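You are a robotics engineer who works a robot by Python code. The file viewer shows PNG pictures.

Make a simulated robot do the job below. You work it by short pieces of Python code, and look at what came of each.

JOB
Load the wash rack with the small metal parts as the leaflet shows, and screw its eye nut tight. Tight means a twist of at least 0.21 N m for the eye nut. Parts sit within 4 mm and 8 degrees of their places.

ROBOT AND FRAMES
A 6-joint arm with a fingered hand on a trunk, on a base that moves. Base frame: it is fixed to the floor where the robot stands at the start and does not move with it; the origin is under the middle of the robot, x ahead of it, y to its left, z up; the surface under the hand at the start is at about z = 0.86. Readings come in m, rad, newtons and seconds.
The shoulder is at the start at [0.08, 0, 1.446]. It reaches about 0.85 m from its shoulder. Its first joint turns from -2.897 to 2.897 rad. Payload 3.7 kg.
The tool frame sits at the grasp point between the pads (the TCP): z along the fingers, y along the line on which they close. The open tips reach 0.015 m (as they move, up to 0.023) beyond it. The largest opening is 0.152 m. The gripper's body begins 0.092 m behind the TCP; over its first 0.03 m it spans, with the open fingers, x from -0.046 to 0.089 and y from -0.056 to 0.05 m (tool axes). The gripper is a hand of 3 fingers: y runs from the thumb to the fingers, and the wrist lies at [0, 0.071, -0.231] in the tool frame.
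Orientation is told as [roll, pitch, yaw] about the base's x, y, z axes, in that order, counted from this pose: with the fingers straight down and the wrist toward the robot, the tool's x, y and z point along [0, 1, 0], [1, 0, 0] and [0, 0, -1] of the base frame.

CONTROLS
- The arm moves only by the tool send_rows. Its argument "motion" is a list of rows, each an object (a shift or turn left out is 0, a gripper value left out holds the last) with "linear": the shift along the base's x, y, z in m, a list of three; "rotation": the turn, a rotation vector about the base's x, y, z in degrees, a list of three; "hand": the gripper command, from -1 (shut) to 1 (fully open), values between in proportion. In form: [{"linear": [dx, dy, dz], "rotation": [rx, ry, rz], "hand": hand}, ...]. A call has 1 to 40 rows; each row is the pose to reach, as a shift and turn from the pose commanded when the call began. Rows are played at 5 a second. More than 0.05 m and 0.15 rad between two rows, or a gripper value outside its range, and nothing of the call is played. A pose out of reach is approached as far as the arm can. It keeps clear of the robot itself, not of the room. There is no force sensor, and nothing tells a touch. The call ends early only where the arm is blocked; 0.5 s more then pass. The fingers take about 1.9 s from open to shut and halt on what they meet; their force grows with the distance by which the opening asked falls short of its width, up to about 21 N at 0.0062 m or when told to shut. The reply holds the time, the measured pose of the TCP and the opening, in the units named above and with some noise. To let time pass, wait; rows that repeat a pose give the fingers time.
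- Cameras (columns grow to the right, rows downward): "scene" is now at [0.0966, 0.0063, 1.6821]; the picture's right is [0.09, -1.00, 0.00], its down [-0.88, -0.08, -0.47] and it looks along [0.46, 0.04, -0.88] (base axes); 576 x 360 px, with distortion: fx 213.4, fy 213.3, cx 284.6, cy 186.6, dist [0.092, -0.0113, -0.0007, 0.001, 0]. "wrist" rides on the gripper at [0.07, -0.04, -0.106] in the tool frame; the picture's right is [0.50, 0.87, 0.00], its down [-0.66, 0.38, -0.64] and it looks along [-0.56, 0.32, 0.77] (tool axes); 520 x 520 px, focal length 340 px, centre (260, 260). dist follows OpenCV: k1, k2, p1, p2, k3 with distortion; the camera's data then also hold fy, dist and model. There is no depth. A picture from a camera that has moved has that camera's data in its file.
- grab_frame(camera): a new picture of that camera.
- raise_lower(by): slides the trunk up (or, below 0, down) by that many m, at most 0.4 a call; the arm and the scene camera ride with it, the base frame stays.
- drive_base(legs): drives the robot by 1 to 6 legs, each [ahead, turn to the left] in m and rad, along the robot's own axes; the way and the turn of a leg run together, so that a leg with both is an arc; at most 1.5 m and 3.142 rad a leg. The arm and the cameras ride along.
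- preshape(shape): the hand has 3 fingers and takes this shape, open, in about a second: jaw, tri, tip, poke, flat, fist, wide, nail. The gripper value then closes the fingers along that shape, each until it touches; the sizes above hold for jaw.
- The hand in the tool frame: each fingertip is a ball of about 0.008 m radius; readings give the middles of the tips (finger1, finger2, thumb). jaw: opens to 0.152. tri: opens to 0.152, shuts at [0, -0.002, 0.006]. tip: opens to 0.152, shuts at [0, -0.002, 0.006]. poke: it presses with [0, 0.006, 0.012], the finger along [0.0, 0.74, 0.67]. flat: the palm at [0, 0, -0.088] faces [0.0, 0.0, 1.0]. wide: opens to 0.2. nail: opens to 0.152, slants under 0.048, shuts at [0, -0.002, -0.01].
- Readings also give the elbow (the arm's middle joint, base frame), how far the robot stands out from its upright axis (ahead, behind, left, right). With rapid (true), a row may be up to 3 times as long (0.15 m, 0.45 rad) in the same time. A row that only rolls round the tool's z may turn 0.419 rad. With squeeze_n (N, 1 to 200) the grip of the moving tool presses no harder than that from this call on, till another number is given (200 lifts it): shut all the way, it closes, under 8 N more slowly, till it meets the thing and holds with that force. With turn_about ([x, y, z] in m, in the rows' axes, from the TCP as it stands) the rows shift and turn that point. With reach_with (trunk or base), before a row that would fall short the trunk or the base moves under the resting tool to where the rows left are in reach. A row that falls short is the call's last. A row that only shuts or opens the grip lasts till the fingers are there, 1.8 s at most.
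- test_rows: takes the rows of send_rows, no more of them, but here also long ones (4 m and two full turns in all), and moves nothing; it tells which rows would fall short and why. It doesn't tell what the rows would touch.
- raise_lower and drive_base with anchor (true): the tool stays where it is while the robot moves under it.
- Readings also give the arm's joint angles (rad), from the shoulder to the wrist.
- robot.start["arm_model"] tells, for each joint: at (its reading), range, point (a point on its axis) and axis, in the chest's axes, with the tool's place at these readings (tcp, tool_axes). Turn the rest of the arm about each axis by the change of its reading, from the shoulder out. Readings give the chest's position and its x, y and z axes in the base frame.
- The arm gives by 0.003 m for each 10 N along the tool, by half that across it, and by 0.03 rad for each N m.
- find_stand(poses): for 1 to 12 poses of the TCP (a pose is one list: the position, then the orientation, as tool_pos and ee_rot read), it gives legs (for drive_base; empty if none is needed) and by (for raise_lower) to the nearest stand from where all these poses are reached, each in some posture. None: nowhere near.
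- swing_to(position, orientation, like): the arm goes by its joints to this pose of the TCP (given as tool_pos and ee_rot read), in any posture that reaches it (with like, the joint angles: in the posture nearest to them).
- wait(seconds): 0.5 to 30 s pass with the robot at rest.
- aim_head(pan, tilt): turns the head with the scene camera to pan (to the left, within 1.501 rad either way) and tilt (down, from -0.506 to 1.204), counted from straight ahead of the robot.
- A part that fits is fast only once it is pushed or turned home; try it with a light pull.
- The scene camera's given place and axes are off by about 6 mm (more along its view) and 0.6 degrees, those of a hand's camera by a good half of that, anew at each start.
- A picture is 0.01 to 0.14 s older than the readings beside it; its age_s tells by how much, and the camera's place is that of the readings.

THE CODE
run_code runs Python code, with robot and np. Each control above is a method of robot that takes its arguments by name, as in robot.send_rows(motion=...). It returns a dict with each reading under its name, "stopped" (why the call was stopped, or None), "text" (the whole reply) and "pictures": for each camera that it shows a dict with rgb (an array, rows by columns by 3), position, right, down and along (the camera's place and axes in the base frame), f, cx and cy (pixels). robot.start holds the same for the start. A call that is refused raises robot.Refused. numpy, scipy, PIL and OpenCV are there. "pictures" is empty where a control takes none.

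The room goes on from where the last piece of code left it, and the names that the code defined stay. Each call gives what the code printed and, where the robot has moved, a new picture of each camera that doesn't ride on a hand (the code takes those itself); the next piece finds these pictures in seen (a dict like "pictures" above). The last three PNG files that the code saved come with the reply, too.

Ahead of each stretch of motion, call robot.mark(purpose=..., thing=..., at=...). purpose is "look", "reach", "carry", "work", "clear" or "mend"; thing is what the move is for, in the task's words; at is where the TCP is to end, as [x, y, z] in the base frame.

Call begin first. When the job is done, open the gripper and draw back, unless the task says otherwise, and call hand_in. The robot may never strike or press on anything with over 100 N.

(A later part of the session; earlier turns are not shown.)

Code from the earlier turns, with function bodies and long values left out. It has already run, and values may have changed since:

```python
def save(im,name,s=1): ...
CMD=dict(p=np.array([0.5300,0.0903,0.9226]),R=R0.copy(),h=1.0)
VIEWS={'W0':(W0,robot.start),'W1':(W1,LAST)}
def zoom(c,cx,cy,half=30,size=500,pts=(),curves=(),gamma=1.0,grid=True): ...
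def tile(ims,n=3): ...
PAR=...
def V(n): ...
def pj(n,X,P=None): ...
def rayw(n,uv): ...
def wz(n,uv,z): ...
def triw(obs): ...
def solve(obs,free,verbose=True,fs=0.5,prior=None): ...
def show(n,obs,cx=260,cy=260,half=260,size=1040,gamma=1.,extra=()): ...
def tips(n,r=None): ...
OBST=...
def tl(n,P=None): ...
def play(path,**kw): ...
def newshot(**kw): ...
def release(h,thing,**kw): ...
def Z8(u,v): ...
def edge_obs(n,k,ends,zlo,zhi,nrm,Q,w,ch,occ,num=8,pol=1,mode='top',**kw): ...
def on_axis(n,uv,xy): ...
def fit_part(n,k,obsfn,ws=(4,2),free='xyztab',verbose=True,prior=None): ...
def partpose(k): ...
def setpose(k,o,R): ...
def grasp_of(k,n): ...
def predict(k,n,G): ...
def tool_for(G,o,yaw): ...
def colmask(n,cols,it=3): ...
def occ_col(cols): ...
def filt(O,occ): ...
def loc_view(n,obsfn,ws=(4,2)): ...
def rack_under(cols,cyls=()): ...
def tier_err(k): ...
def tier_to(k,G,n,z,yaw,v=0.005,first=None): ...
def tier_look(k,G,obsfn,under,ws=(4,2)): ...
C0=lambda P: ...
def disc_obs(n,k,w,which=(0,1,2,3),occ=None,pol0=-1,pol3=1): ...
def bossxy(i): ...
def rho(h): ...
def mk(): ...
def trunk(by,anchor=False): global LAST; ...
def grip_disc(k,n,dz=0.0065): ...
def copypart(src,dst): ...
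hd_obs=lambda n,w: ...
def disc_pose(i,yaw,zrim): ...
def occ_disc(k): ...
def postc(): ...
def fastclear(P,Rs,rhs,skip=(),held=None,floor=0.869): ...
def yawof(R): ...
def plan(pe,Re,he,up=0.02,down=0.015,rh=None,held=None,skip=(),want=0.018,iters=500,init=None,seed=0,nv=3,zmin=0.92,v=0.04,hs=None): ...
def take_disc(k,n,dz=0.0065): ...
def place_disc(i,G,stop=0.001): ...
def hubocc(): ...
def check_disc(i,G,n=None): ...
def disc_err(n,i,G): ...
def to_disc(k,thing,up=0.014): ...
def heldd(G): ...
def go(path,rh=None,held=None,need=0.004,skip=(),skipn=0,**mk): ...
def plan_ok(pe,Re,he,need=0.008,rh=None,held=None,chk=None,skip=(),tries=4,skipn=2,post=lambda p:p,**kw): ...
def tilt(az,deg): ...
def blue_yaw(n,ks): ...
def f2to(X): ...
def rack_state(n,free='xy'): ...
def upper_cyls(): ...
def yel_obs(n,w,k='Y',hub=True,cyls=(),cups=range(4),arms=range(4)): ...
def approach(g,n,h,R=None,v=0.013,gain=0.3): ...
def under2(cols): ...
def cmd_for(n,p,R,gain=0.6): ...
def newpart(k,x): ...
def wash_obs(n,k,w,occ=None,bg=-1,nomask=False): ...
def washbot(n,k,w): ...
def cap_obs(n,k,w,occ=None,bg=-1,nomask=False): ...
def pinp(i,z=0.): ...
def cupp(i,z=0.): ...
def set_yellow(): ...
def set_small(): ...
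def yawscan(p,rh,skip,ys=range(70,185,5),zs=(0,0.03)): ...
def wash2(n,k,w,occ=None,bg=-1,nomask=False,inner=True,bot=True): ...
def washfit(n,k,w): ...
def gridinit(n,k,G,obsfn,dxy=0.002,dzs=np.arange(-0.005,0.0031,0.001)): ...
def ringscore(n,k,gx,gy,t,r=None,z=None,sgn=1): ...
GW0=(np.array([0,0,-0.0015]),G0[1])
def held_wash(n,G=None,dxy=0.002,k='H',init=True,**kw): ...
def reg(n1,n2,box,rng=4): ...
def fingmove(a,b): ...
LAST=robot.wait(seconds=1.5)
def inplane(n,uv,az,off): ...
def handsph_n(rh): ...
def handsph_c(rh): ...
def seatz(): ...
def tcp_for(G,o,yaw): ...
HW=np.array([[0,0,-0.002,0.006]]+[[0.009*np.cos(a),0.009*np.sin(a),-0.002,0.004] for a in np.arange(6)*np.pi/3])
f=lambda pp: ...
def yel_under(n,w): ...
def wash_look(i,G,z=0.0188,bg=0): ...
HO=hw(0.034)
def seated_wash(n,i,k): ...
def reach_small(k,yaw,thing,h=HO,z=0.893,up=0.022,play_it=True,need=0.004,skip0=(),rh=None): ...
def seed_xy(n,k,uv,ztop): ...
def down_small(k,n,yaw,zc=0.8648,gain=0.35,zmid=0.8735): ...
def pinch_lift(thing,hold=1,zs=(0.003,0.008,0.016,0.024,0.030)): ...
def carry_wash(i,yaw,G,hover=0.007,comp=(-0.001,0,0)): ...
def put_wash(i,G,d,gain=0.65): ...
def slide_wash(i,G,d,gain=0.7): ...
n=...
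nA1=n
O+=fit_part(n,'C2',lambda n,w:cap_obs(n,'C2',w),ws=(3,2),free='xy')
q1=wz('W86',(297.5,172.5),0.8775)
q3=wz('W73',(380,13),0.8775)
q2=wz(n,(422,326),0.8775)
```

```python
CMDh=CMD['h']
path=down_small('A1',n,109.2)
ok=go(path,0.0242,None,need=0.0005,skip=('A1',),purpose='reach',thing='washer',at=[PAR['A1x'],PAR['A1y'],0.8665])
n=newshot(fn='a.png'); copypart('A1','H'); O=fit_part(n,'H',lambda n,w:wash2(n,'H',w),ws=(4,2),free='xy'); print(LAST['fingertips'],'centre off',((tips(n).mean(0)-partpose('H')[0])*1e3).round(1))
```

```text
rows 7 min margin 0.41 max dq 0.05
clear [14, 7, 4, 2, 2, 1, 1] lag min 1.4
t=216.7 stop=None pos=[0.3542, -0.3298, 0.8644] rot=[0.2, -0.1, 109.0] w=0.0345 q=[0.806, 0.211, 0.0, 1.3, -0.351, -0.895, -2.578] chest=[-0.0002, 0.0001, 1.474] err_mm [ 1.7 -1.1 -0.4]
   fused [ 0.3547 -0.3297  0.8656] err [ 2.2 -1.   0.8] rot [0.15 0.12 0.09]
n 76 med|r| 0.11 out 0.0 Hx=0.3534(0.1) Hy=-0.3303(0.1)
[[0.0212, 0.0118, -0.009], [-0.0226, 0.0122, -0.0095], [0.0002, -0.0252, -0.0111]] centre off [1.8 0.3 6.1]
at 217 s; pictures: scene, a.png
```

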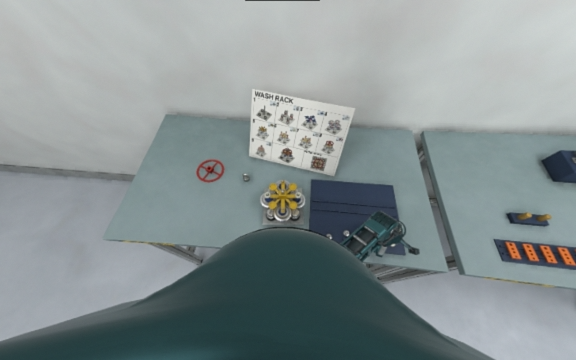

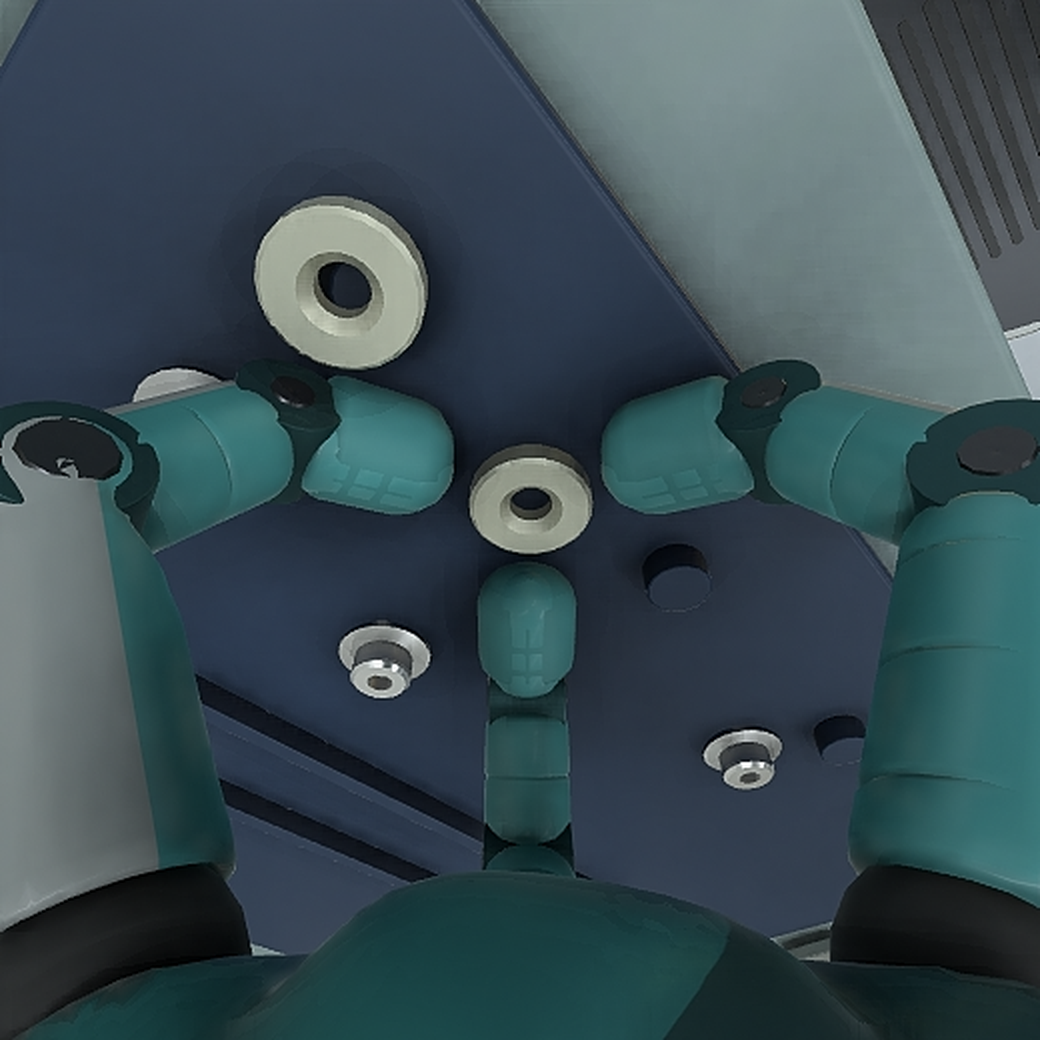

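```python
def pinch_lift(thing,dz=0.,hold=1,zs=(0.003,0.008,0.016,0.024,0.030),sq=5):
    p=CMD['p']-[0,0,dz]; R=CMD['R']
    play(([(p,R,CMD['h'])] if dz else [])+[(p,R,-1.0)]*(1+hold),squeeze_n=sq); n0=newshot(); print(LAST['fingertips'])
    robot.mark(purpose='carry',thing=thing,at=(p+[0,0,zs[-1]]).tolist())
    play([(p+[0,0,z],R,-1.0) for z in zs]); n=newshot(); print(LAST['fingertips']); return n0,n
n0,n=pinch_lift('washer',dz=0.0007)
G0,O0=held_wash(n0); a=show(n0,O0,262,250,50,600,gamma=0.7)
GW,O=held_wash(n,(np.array([0,0,0.]),G0[1])); b=show(n,O,262,250,50,600,gamma=0.7)
save(tile([a,b],2),'b.png')
```

```text
t=217.8 stop=None pos=[0.3558, -0.3302, 0.8662] rot=[0.0, 0.2, 109.0] w=0.0205 q=[0.806, 0.208, 0.0, 1.304, -0.354, -0.89, -2.574] chest=[-0.0011, 0.0005, 1.4734] err_mm [ 3.3 -1.5  2.1]
   fused [ 0.3554 -0.3298  0.8665] err [ 2.9 -1.   2.4] rot [-0.14 -0.15  0.07]
[[0.0163, 0.0093, -0.0099], [-0.0156, 0.0091, -0.0098], [0.0006, -0.0174, -0.0098]]
t=219.3 stop=None pos=[0.3535, -0.3286, 0.893] rot=[-0.1, 0.0, 109.1] w=0.0206 q=[0.808, 0.192, 0.0, 1.436, -0.325, -1.0, -2.625] chest=[-0.0003, -0.0002, 1.4732] err_mm [ 1.   0.1 -1.1]
   fused [ 0.3533 -0.3292  0.8942] err [ 0.8 -0.5  0.1] rot [ 0.01 -0.03  0.1 ]
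[[0.0154, 0.0091, -0.0104], [-0.0146, 0.0074, -0.0104], [-0.0005, -0.0183, -0.0105]]
init [32.2917 -0.0005  0.      0.001 ]
n 53 med|r| 0.09 out 0.0 Hx=0.3546(0.3) Hy=-0.3297(0.4) Hz=0.8693(0.6) Ha=0.0004(16.8) Hb=-0.0041(18.2)
in hand mm [ 0.7  0.3 -2.7] tilt [ 0.  -0.2] tips above bottom [7.1 7.1 7.1]
init [25.8318 -0.0005 -0.0015  0.    ]
n 51 med|r| 0.06 out 0.0 Hx=0.3532(0.4) Hy=-0.3301(0.4) Hz=0.8937(0.7) Ha=0.0372(19.4) Hb=-0.0004(19.7)
in hand mm [ 0.4 -0.8  0.5] tilt [ 2.1 -0. ] tips above bottom [10.9 10.9 11. ]
at 219 s; pictures: scene, b.png
```

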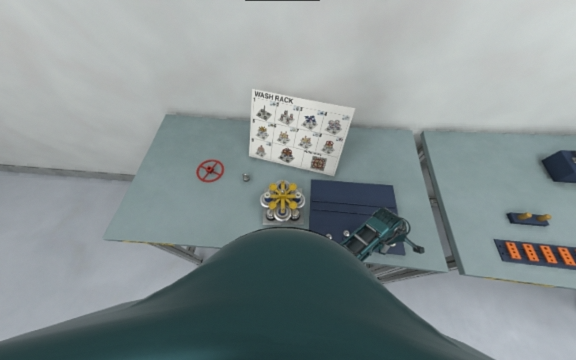

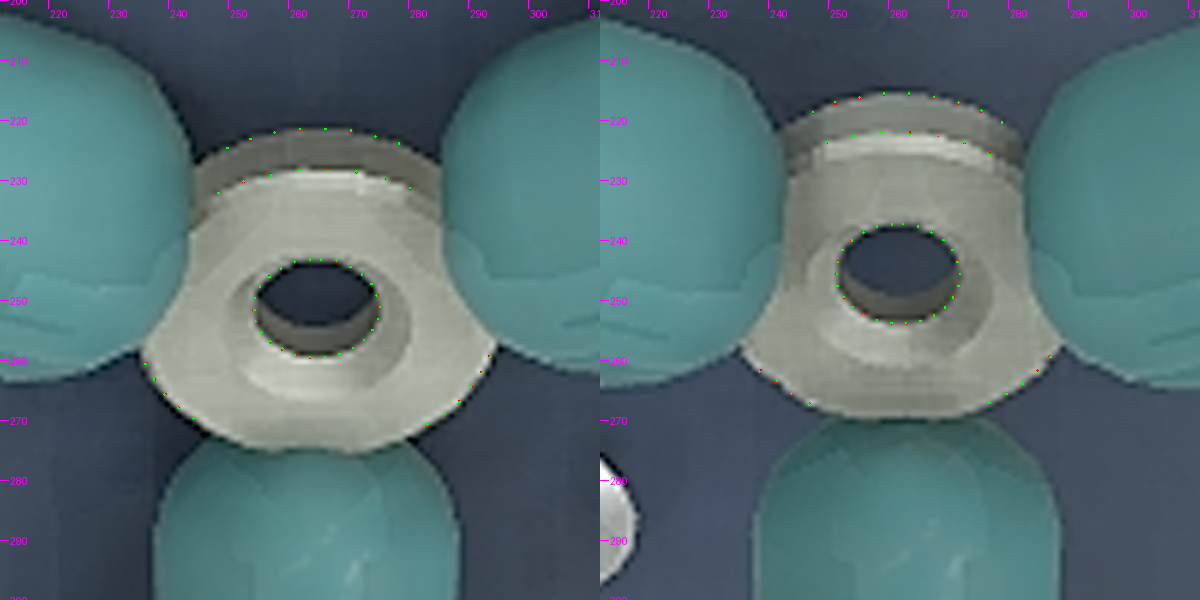

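```python
OBST.pop('A1',None)
ok=carry_wash(0,165,GW,comp=(-0.0013,-0.0008,0))
if ok:
    n,GW2,d=wash_look(0,(GW[0]+[0,0,0.001],GW[1])); save(V(n)['rgb'],'a.png',2)
```

```text
cost 0.698 via [[0.403, -0.227, 0.976, 125.607], [0.454, -0.106, 1.012, 134.71], [0.489, -0.027, 1.025, 148.44]]
score 1.0
rows 22 min margin 0.24 max dq 0.09
clear [26, 42, 55, 68, 113, 226, 221, 211, 107, 77, 61, 51, 45, 29, 25, 30, 22, 17, 9, 7, 5, 4] lag min 4.5
t=224.2 stop=None pos=[0.5244, 0.0515, 0.9831] rot=[-0.2, -0.4, 164.7] w=0.019 q=[-0.182, 0.274, 0.0, 1.66, -0.29, -1.302, -2.707] chest=[-0.0001, -0.0001, 1.4732] err_mm [ 2.   0.1 -2.4]
   fused [0.5237 0.0513 0.9838] err [ 1.3 -0.1 -1.7] rot [ 0.26  0.3  -0.14]
W98 n 96 med 0.23 corr [0.7 0.3 0.2 0.2 0.  0. ] true-cmd [ 2.   0.3 -1.5]
n 38 med|r| 0.21 out 0.16 Hx=0.5251(0.2) Hy=0.0515(0.6) Hz=0.9822(0.8) Ha=0.0115(16.4) Hb=0.0319(30.5)
in hand mm [-0.  -0.8  1.8] tilt [0.7 1.8] tips above bottom [11.3 11.3 12. ]
washer - pin mm [ 0.8 -0.1  5.2] w 0.019
at 224 s; pictures: scene, b.png, a.png
```

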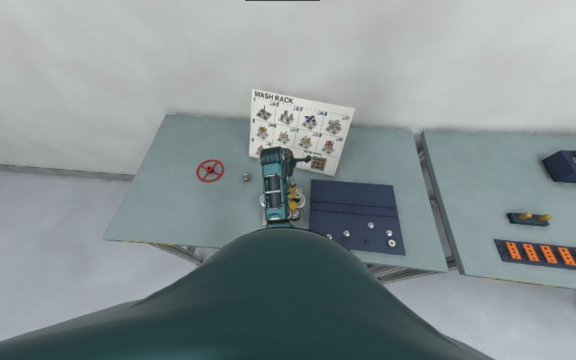

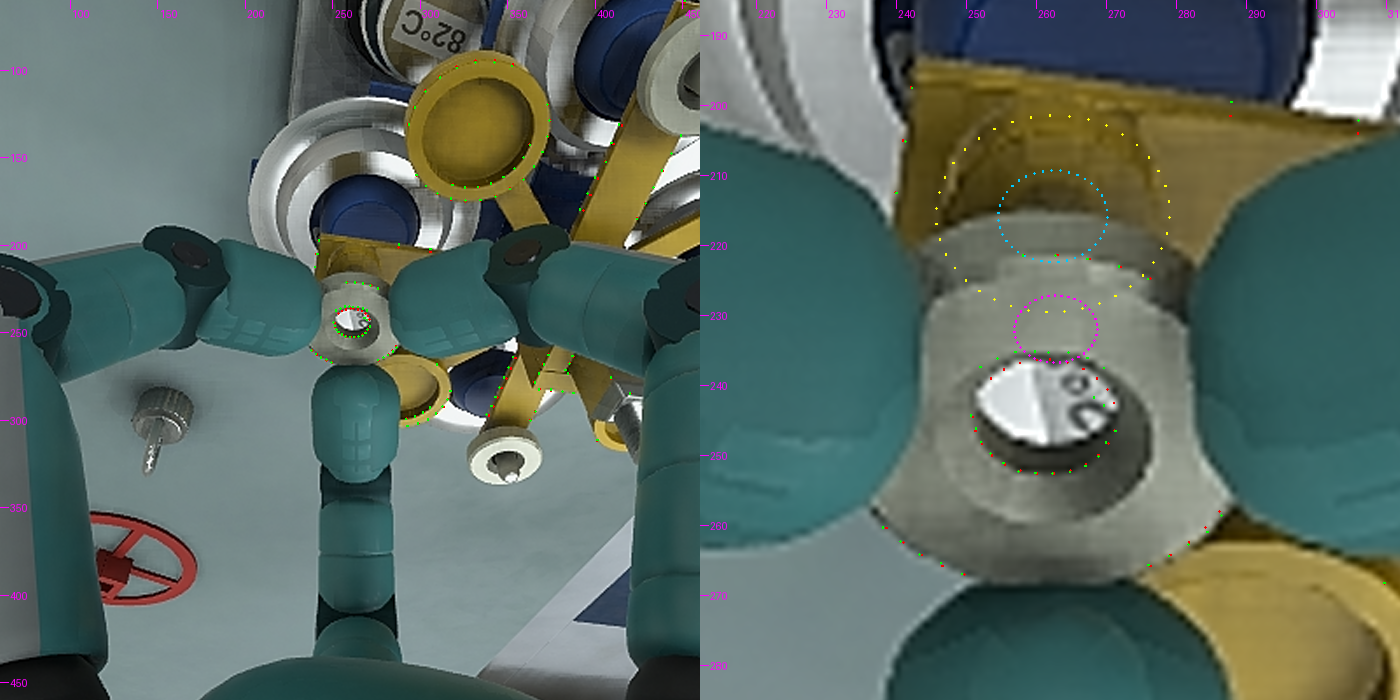

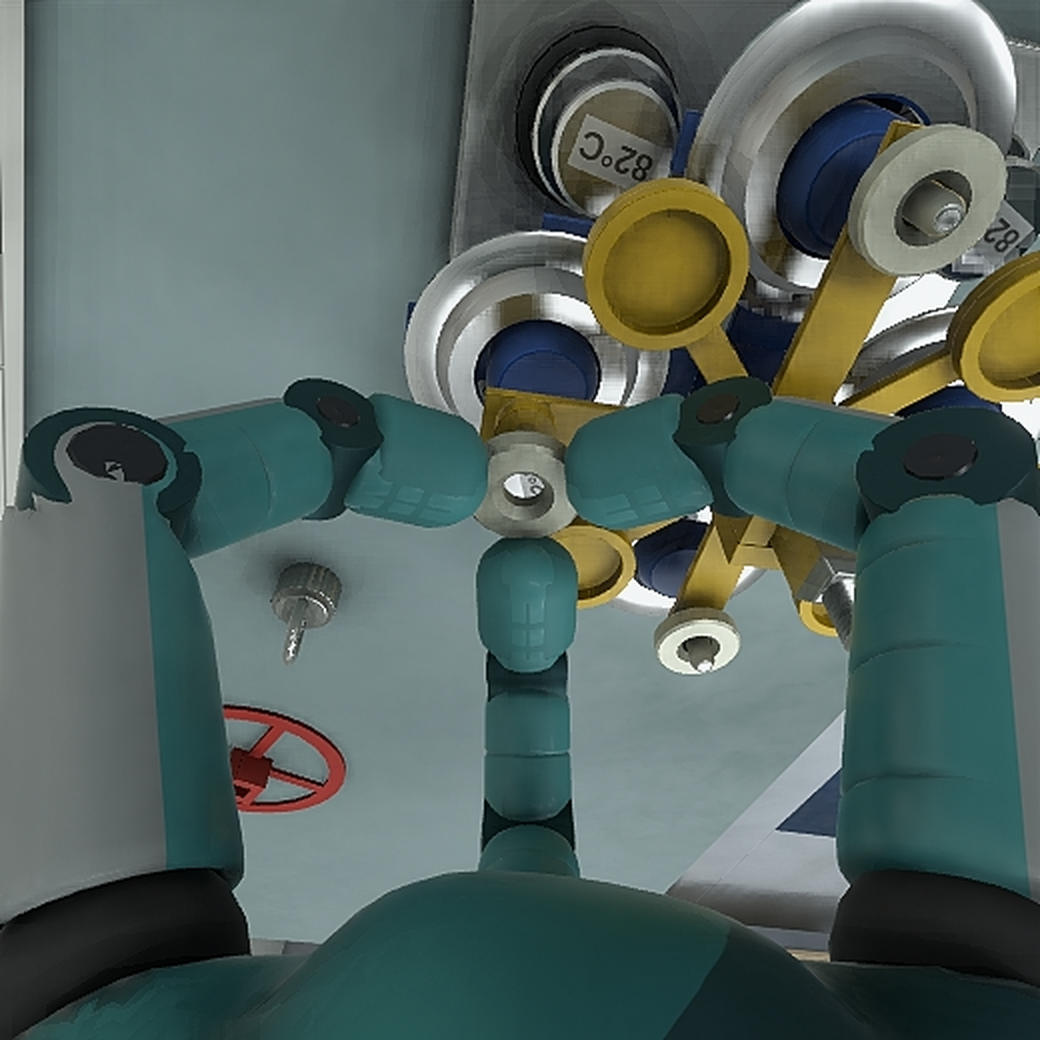

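```python
n,GW3,d,ok=slide_wash(0,GW2,d,gain=0.5)
```

```text
t=225.9 stop=None pos=[0.524, 0.0511, 0.9701] rot=[-0.2, -0.4, 164.7] w=0.019 q=[-0.182, 0.265, 0.0, 1.625, -0.293, -1.26, -2.691] chest=[-0.0002, -0.0001, 1.4732] err_mm [ 2.  -0.3 -1.4]
   fused [0.5233 0.0513 0.9711] err [ 1.3 -0.1 -0.4] rot [ 0.31  0.25 -0.13]
W99 n 90 med 0.21 corr [0.3 0.3 0.1 0.1 0.  0. ] true-cmd [ 1.6  0.2 -0.3]
n 37 med|r| 0.29 out 0.16 Hx=0.5242(0.2) Hy=0.0513(0.6) Hz=0.9697(0.7) Ha=0.0193(17.4) Hb=0.0177(28.8)
in hand mm [ 0.2 -0.6  1.5] tilt [1.1 1. ] tips above bottom [11.  11.  11.7]
washer - pin mm [-0.2 -0.3  5. ] w 0.019
at 226 s; pictures: scene, b.png
```

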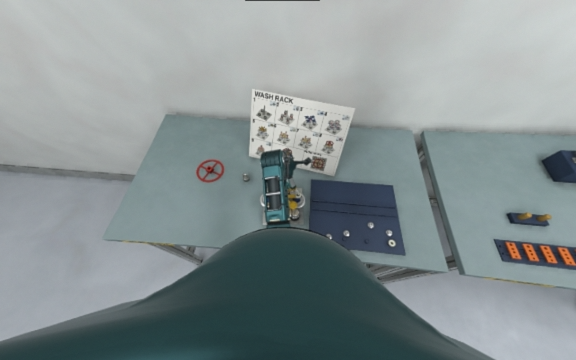

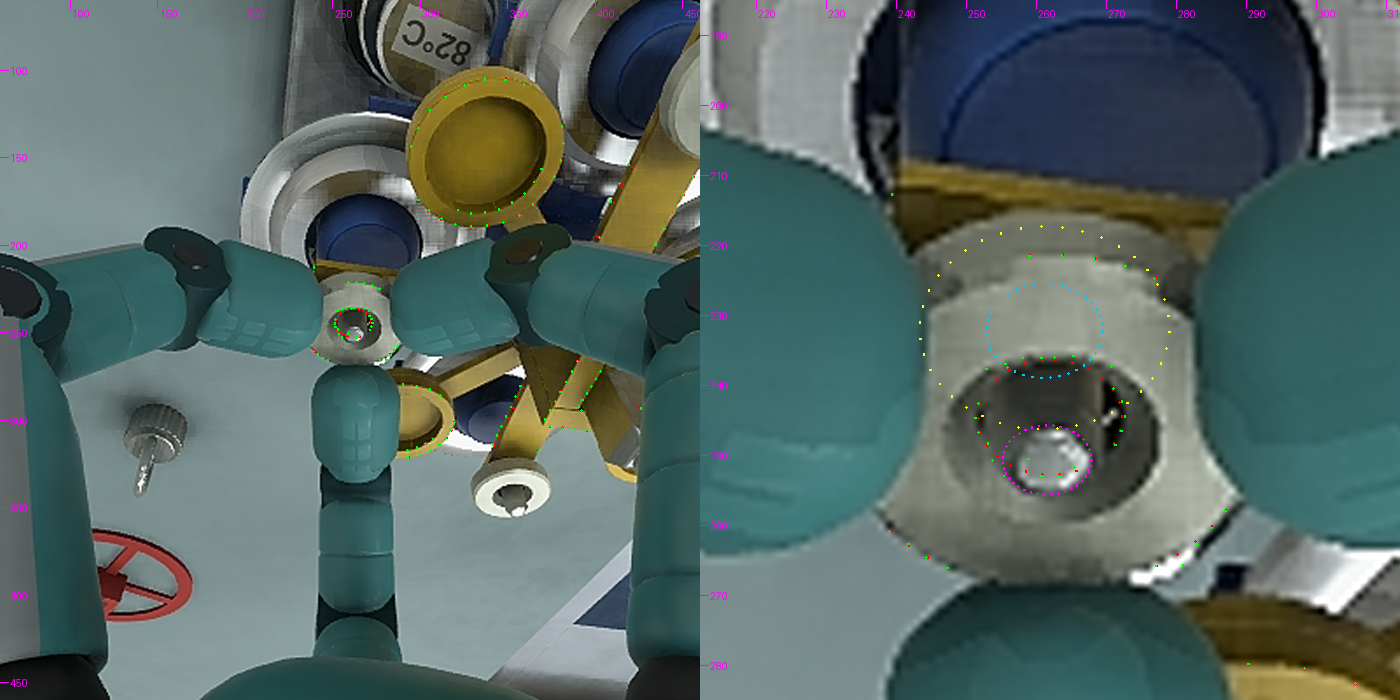

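```python
release(HO,'washer')
n=newshot(); O=seated_wash(n,0,'S0'); save(tile([show(n,O,260,260,200,700),show(n,O,262,235,50,700)],2),'b.png')
if abs(PAR['S0z']-seatz())<0.003:
    ok=reach_small('A2',102,'washer',z=0.898)
    n=newshot(fn='a.png')
```

```text
t=227.1 stop=None pos=[0.524, 0.0511, 0.9702] rot=[-0.2, -0.4, 164.7] w=0.0331 q=[-0.182, 0.265, 0.0, 1.625, -0.293, -1.26, -2.693] chest=[-0.0002, -0.0001, 1.4732] err_mm [ 2.  -0.3 -1.3]
   fused [0.5233 0.0513 0.9712] err [ 1.3 -0.1 -0.3] rot [ 0.28  0.25 -0.1 ]
W100 n 95 med 0.23 corr [ 0.3  0.4  0.1  0.  -0.  -0.1] true-cmd [ 1.6  0.3 -0.2]
n 40 med|r| 0.17 out 0.1 S0x=0.5238(0.2) S0y=0.0514(0.5) S0z=0.9653(0.6) S0a=0.0122(14.8) S0b=0.0190(19.6)
seat err mm [-0.6 -0.2  0.6]
cost 0.767 via [[0.477, -0.075, 1.013, 143.435], [0.44, -0.162, 0.998, 137.782], [0.389, -0.281, 0.969, 120.989]]
score 10.9
rows 20 min margin 0.18 max dq 0.11
clear [10, 18, 23, 27, 20, 38, 47, 63, 87, 199, 219, 227, 239, 74, 57, 44, 32, 24, 21, 19] lag min 19.3
t=231.3 stop=None pos=[0.3459, -0.3837, 0.8982] rot=[-0.2, 0.1, 102.2] w=0.0329 q=[0.899, 0.311, 0.0, 1.278, -0.349, -0.969, -2.573] chest=[-0.0003, -0.0003, 1.4732] err_mm [ 1.6 -2.3  0.2]
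   fused [ 0.3451 -0.3829  0.898 ] err [ 0.8 -1.5 -0. ] rot [-0.06 -0.36  0.41]
at 231 s; pictures: scene, b.png, a.png
```

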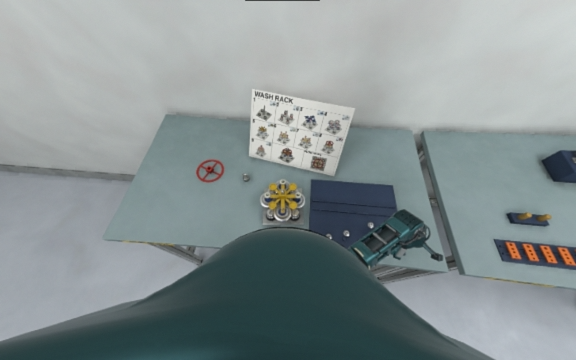

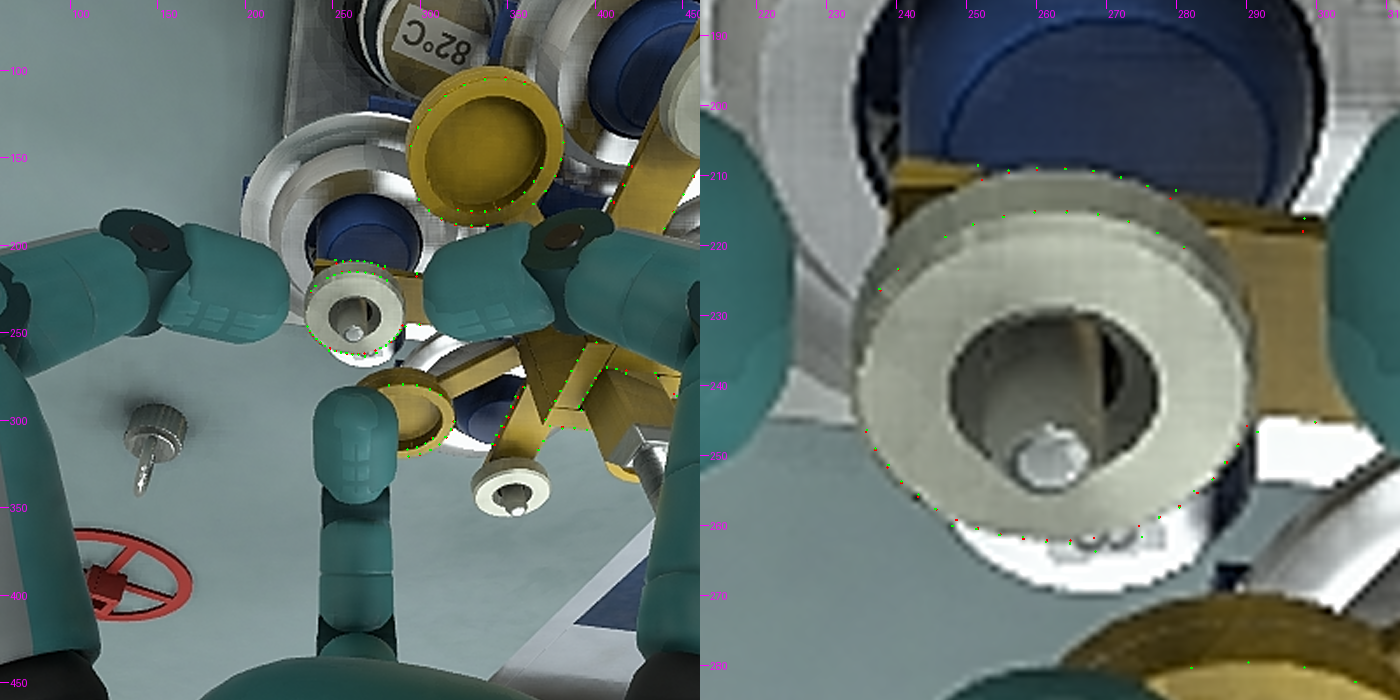

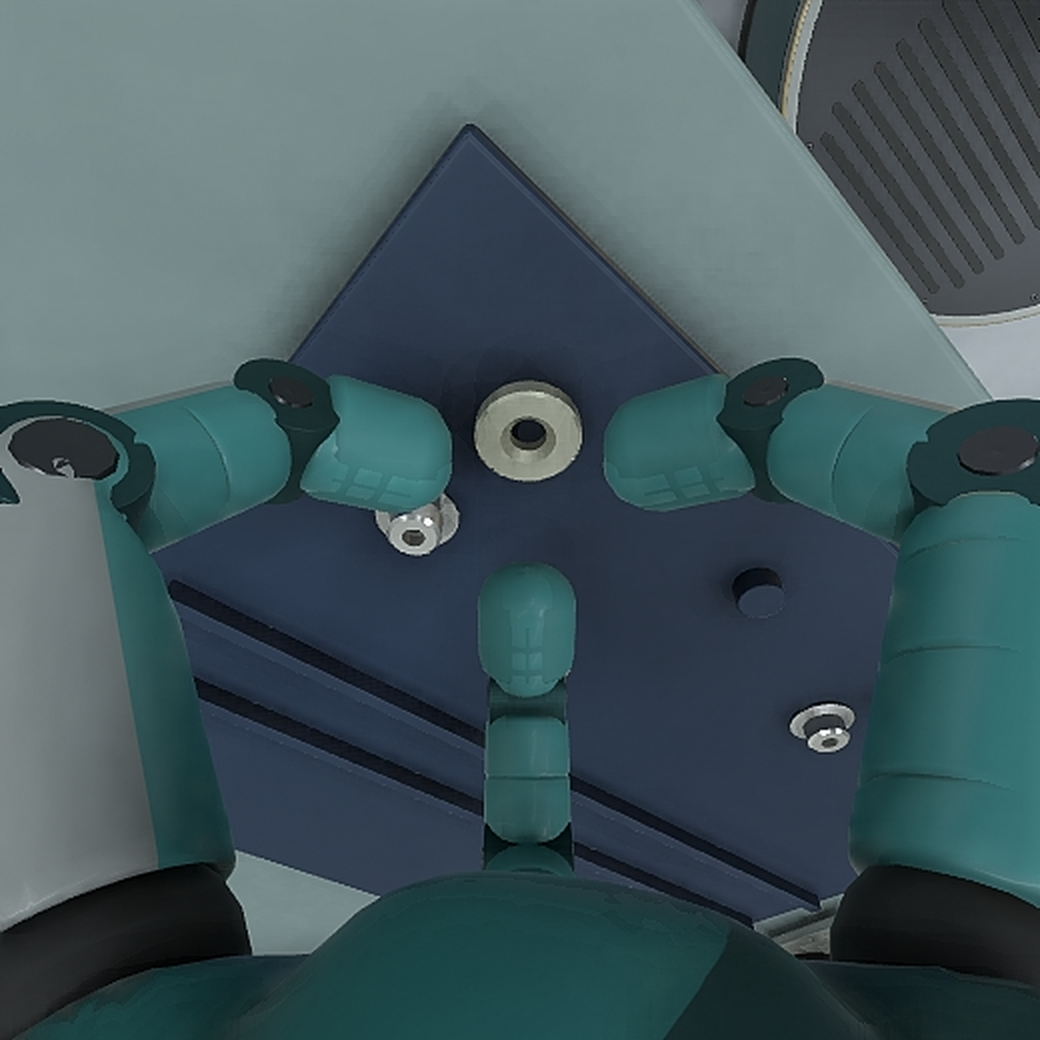

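```python
for w in (4,2):
    O=wash2(n,'A2',w,nomask=True)+wash2(nA1,'A2',w,nomask=True)+wash2('W95','A2',w,nomask=True); solve(O,['A2'+c for c in 'xyzab'])
O=fit_part(n,'A2',lambda n,w:wash2(n,'A2',w,nomask=True),ws=(2,),free='xyz',prior={'A2z':(PAR['A2z'],0.0004)})
seed_xy(n,'C1',(206.5,269),0.8787); O+=fit_part(n,'C1',lambda n,w:cap_obs(n,'C1',w),ws=(3,2),free='xy')
print('stand',wz(n,(380.5,300),0.8775)); set_small(); [OBST.pop(k,None) for k in('A0','A1','A3')]
print(yawscan(np.array([PAR['A2x'],PAR['A2y'],0.8733]),0.025,('A2','peg'),ys=range(90,120,4),zs=(0,0.04)))
save(show(n,O,240,240,70,800,gamma=0.7),'b.png')
```

```text
n 191 med|r| 0.44 out 0.15 A2x=0.3455(0.1) A2y=-0.3817(0.1) A2z=0.8743(0.3) A2a=-0.0629(18.6) A2b=-0.0287(12.5)
n 214 med|r| 0.42 out 0.1 A2x=0.3458(0.1) A2y=-0.3816(0.1) A2z=0.8738(0.2) A2a=0.0178(14.8) A2b=-0.0309(11.6)
n 76 med|r| 0.21 out 0.05 A2x=0.3457(0.2) A2y=-0.3818(0.2) A2z=0.8740(0.3)
n 42 med|r| 0.12 out 0.0 C1x=0.3878(0.1) C1y=-0.3829(0.1)
stand [ 0.3425 -0.2958  0.8775]
90:7/0.67 94:9/0.59 98:11/0.50 102:13/0.41 106:14/0.32 110:16/0.23 114:17/0.13
at 231 s; pictures: b.png
```

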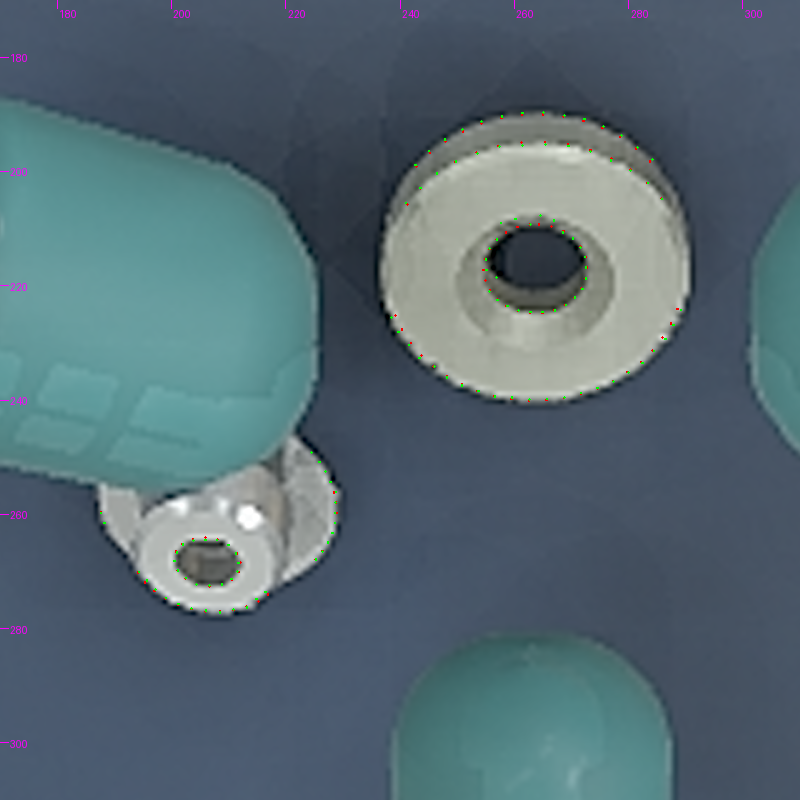

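```python
for v in (nA1,'W95','W96','W97',n):
    copypart('A2','T'); PAR['Tz']=0.8765; PAR['Ta']=PAR['Tb']=0.
    o,dv=rayw(v,pj(v,[partpose('A2')[0]])[0]); q=o+dv*(0.8765-o[2])/dv[2]; PAR['Tx'],PAR['Ty']=q[:2]
    O=fit_part(v,'T',lambda n,w:wash2(n,'T',w),ws=(5,3,2),free='xyzab')
copypart('T','A2')
```

```text
n 75 med|r| 0.13 out 0.0 Tx=0.3443(0.3) Ty=-0.3814(0.1) Tz=0.8773(0.7) Ta=-0.0129(26.8) Tb=0.0119(22.7)
n 75 med|r| 0.15 out 0.0 Tx=0.3445(0.3) Ty=-0.3824(0.1) Tz=0.8764(0.5) Ta=-0.0066(17.4) Tb=0.0196(16.8)
n 75 med|r| 0.13 out 0.0 Tx=0.3450(0.3) Ty=-0.3820(0.1) Tz=0.8767(0.5) Ta=-0.0216(17.6) Tb=0.0124(16.9)
n 75 med|r| 0.1 out 0.01 Tx=0.3442(0.3) Ty=-0.3822(0.1) Tz=0.8767(0.7) Ta=-0.0124(28.0) Tb=0.0045(23.3)
n 74 med|r| 0.1 out 0.04 Tx=0.3442(0.6) Ty=-0.3832(0.6) Tz=0.8769(1.1) Ta=-0.0131(20.3) Tb=0.0098(20.5)
at 231 s; pictures: none, as the robot has not moved
```

```python
PAR['A2y']+=0.0006
path=down_small('A2',n,102,zc=0.8728,zmid=0.879,gain=0.5)
ok=go(path,0.0245,None,need=0.002,skip=('A2','peg'),purpose='reach',thing='washer',at=[PAR['A2x'],PAR['A2y'],0.8728])
n=newshot(); copypart('A2','H'); O=fit_part(n,'H',lambda n,w:wash2(n,'H',w),ws=(4,2),free='xyz',prior={'Hz':(0.8768,0.0007)}); print(LAST['fingertips'],'centre off',((tips(n).mean(0)-partpose('H')[0])*1e3).round(1))
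save(show(n,O,262,240,110,800,gamma=0.7),'b.png')
```

```text
rows 7 min margin 0.45 max dq 0.04
clear [25, 19, 17, 16, 15, 14, 14] lag min 13.9
t=233.0 stop=None pos=[0.3434, -0.3811, 0.8719] rot=[-0.2, 0.1, 102.2] w=0.0329 q=[0.901, 0.321, 0.0, 1.162, -0.377, -0.871, -2.529] chest=[-0.0003, -0.0002, 1.4732] err_mm [ 0.2  0.7 -0.9]
   fused [ 0.3436 -0.3817  0.8726] err [ 0.4  0.1 -0.2] rot [-0.03 -0.29  0.43]
n 73 med|r| 0.08 out 0.01 Hx=0.3440(0.2) Hy=-0.3826(0.2) Hz=0.8769(0.4)
[[0.0218, 0.0128, -0.0104], [-0.022, 0.0133, -0.0098], [0.0006, -0.0246, -0.01]] centre off [-0.7  1.3  5.8]
at 233 s; pictures: scene, b.png
```

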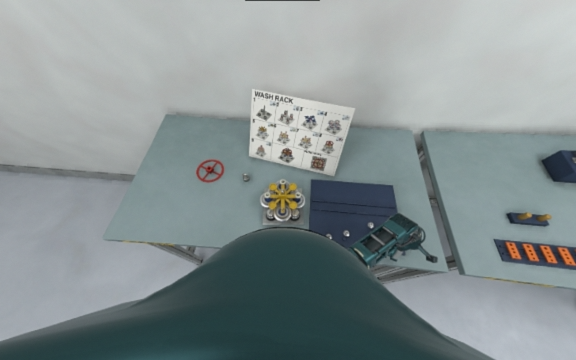

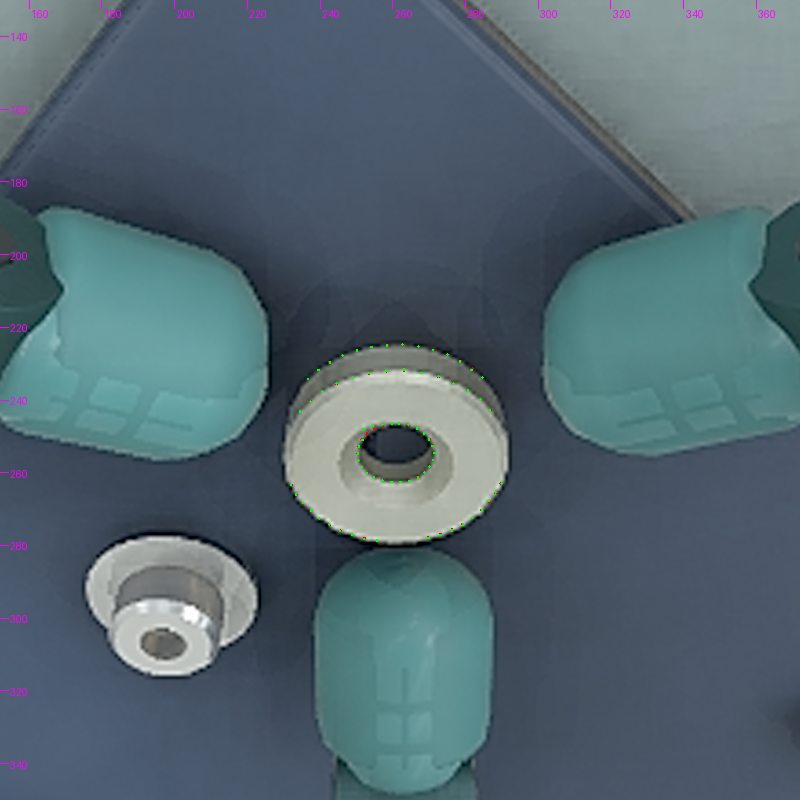

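```python
n0,n=pinch_lift('washer',zs=(0.003,0.008,0.016,0.024))
G0,O0=held_wash(n0,(np.array([0,0,-0.003]),GW0[1])); a=show(n0,O0,262,250,50,600,gamma=0.7)
GW,O=held_wash(n,(np.array([0,0,-0.001]),G0[1])); b=show(n,O,262,250,50,600,gamma=0.7)
save(tile([a,b],2),'b.png')
```

```text
t=234.2 stop=None pos=[0.3434, -0.3811, 0.8718] rot=[-0.2, 0.1, 102.2] w=0.0205 q=[0.901, 0.319, 0.0, 1.164, -0.377, -0.871, -2.529] chest=[-0.0002, -0.0003, 1.4732] err_mm [ 0.2  0.7 -1. ]
   fused [ 0.3435 -0.3816  0.8724] err [ 0.3  0.3 -0.4] rot [-0.02 -0.29  0.42]
[[0.0145, 0.0086, -0.0099], [-0.0174, 0.0109, -0.01], [0.0001, -0.0193, -0.0101]]
t=235.5 stop=None pos=[0.3437, -0.3807, 0.8951] rot=[-0.2, 0.1, 102.2] w=0.0209 q=[0.901, 0.304, 0.0, 1.279, -0.349, -0.963, -2.573] chest=[-0.0002, -0.0002, 1.4732] err_mm [ 0.5  1.1 -1.7]
   fused [ 0.3429 -0.3811  0.8959] err [-0.3  0.7 -0.9] rot [-0.04 -0.34  0.38]
[[0.0146, 0.0076, -0.011], [-0.0174, 0.0109, -0.01], [0.0001, -0.0193, -0.0101]]
init [30.575   0.0015  0.      0.    ]
n 51 med|r| 0.09 out 0.0 Hx=0.3445(0.4) Hy=-0.3819(0.4) Hz=0.8762(0.6) Ha=-0.0094(18.4) Hb=0.0145(16.5)
in hand mm [-0.9 -0.5 -3.8] tilt [-0.5  0.8] tips above bottom [6.  6.3 6.3]
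init [26.8901  0.0015  0.      0.002 ]
n 51 med|r| 0.12 out 0.0 Hx=0.3437(0.4) Hy=-0.3814(0.4) Hz=0.8996(0.6) Ha=-0.0068(18.2) Hb=0.0615(16.1)
in hand mm [-0.8 -0.5 -3.7] tilt [-0.4  3.5] tips above bottom [7.2 6.4 6.4]
at 235 s; pictures: scene, b.png
```

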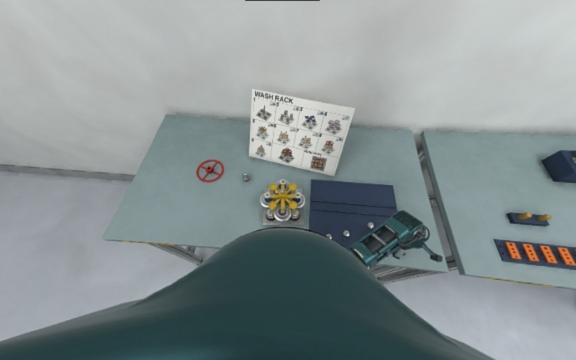

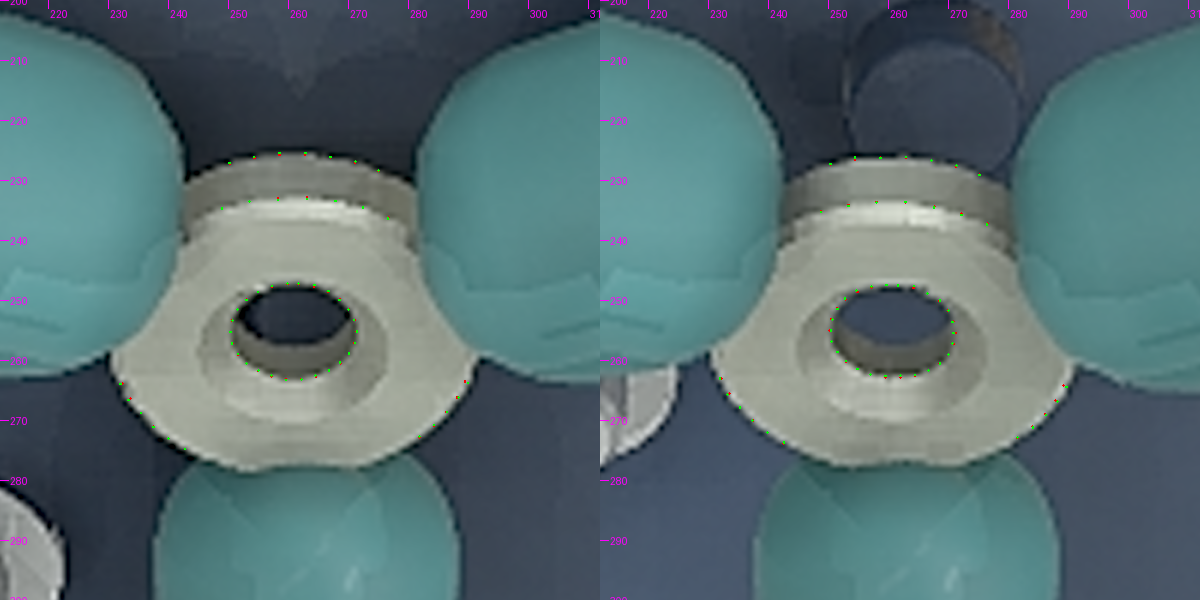

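```python
OBST.pop('A2',None); HW0=HW.copy(); HW=HW0-[0,0,0.003,0]
ok=carry_wash(2,135,GW,hover=0.0035,comp=(-0.0013,-0.0008,0))
if ok:
    n,GW2,d=wash_look(2,GW); save(V(n)['rgb'],'a.png',2)
```

```text
cost 0.694 via [[0.357, -0.258, 0.972, 121.283], [0.371, -0.152, 1.001, 122.596], [0.391, -0.032, 1.02, 123.653]]
score 1.0
rows 22 min margin 0.17 max dq 0.13
clear [26, 42, 55, 69, 78, 263, 260, 259, 261, 258, 95, 76, 64, 57, 42, 37, 27, 17, 9, 6, 5, 4] lag min 4.0
t=240.4 stop=None pos=[0.4054, 0.0408, 0.9812] rot=[-0.1, -0.2, 134.9] w=0.0 q=[-0.316, 0.005, 0.0, 2.005, -0.609, -1.635, -2.197] chest=[-0.0003, 0.0, 1.4732] err_mm [ 2.7  1.2 -0.8]
   fused [0.4042 0.0402 0.9816] err [ 1.5  0.6 -0.4] rot [0.22 0.04 0.11]
W105 n 88 med 0.19 corr [-0.1  1.   0.1  0.3  0.1 -0.1] true-cmd [ 1.5  1.6 -0.3]
Traceback (most recent call last):
  File "code108", line 36, in held_wash
    O=fit_part(n,k,lambda n,w:wash2(n,k,w,**kw),ws=(3,2),free='xyzab',prior=pr); G=grasp_of(k,n)
  File "code52", line 4, in fit_part
    O=obsfn(n,w); solve(O,[k+c for c in free],verbose=verbose and w==ws[-1],fs=max(.5,w/4),prior=prior)
                  ~~~~~^^^^^^^^^^^^^^^^^^^^^^^^^^^^^^^^^^^^^^^^^^^^^^^^^^^^^^^^^^^^^^^^^^^^^^^^^^^^^^^^
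  File "code15", line 69, in solve
    s=least_squares(F_,x0,x_scale='jac',max_nfev=40); PAR.update(zip(free,map(float,s.x)))
  File "code15", line 67, in F_
    r=np.concatenate([resid(o,P)*o['wt'] for o in obs]); r=np.sign(r)*fs*np.sqrt(np.log1p((r/fs)**2))
ValueError: need at least one array to concatenate
at 240 s; pictures: scene
```

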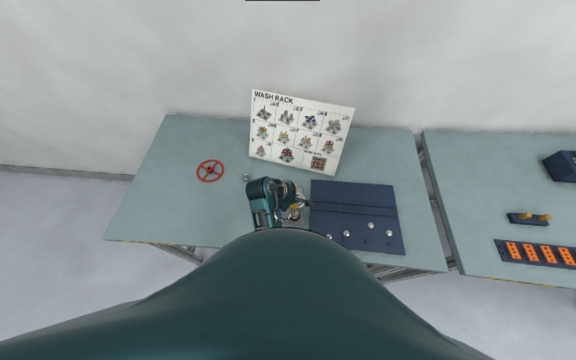

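```python
n=newshot(fn='a.png'); print(n,LAST['fingertips'])
S=seen['scene']; save(zoom(S,325,215,85,1200,gamma=0.8),'b.png')
```

```text
W106 [[0.007, 0.0046, -0.0084], [-0.0083, 0.0041, -0.0094], [-0.0002, -0.0071, -0.009]]
at 240 s; pictures: a.png, b.png
```

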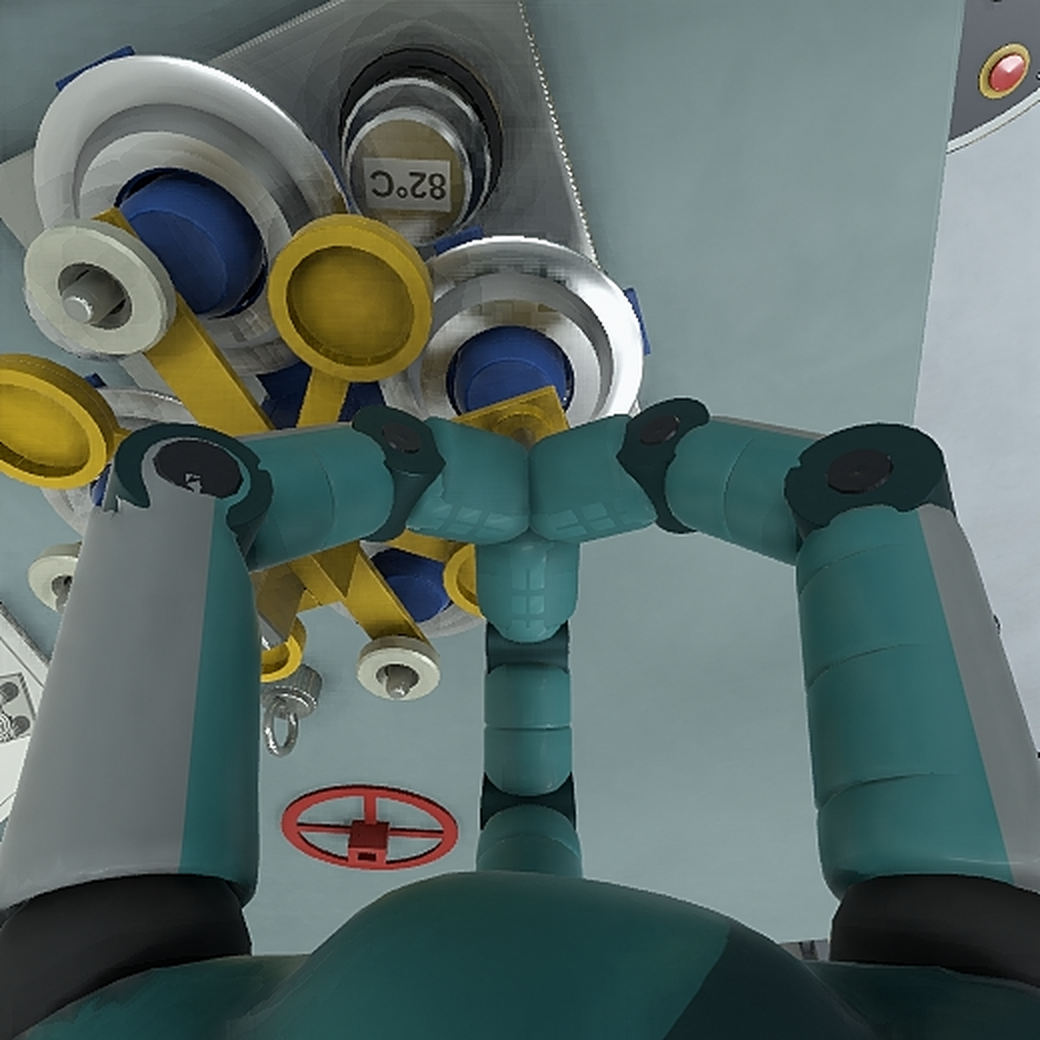

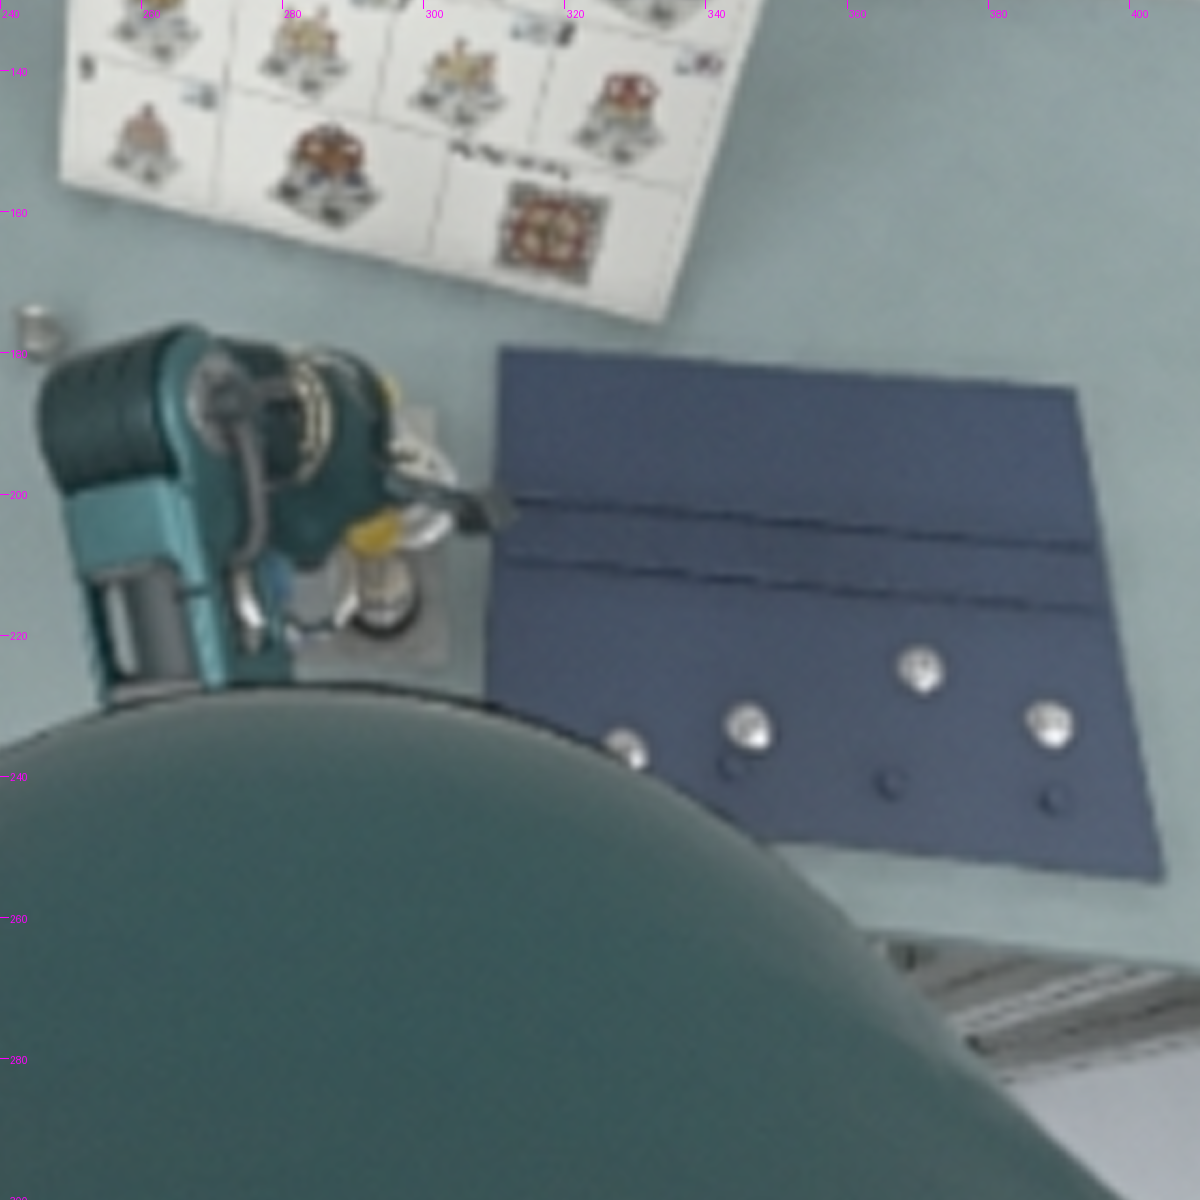

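```python
fr=[robot.grab_frame(camera='scene') for _ in range(4)]
print(fr[0].keys(), fr[0]['pictures'].keys(), fr[-1]['time_s'] if 'time_s' in fr[-1] else None)
im=np.mean([f['pictures']['scene']['rgb'].astype(float) for f in fr],0)
save(im,'a.png',3)
print([k for k in VIEWS if not k.startswith('W')]); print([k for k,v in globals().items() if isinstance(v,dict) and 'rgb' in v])
```

```text
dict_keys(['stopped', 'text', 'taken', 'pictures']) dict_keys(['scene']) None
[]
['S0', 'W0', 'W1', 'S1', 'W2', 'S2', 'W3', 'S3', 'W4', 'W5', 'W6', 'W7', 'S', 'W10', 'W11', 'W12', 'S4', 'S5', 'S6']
at 240 s; pictures: a.png
```

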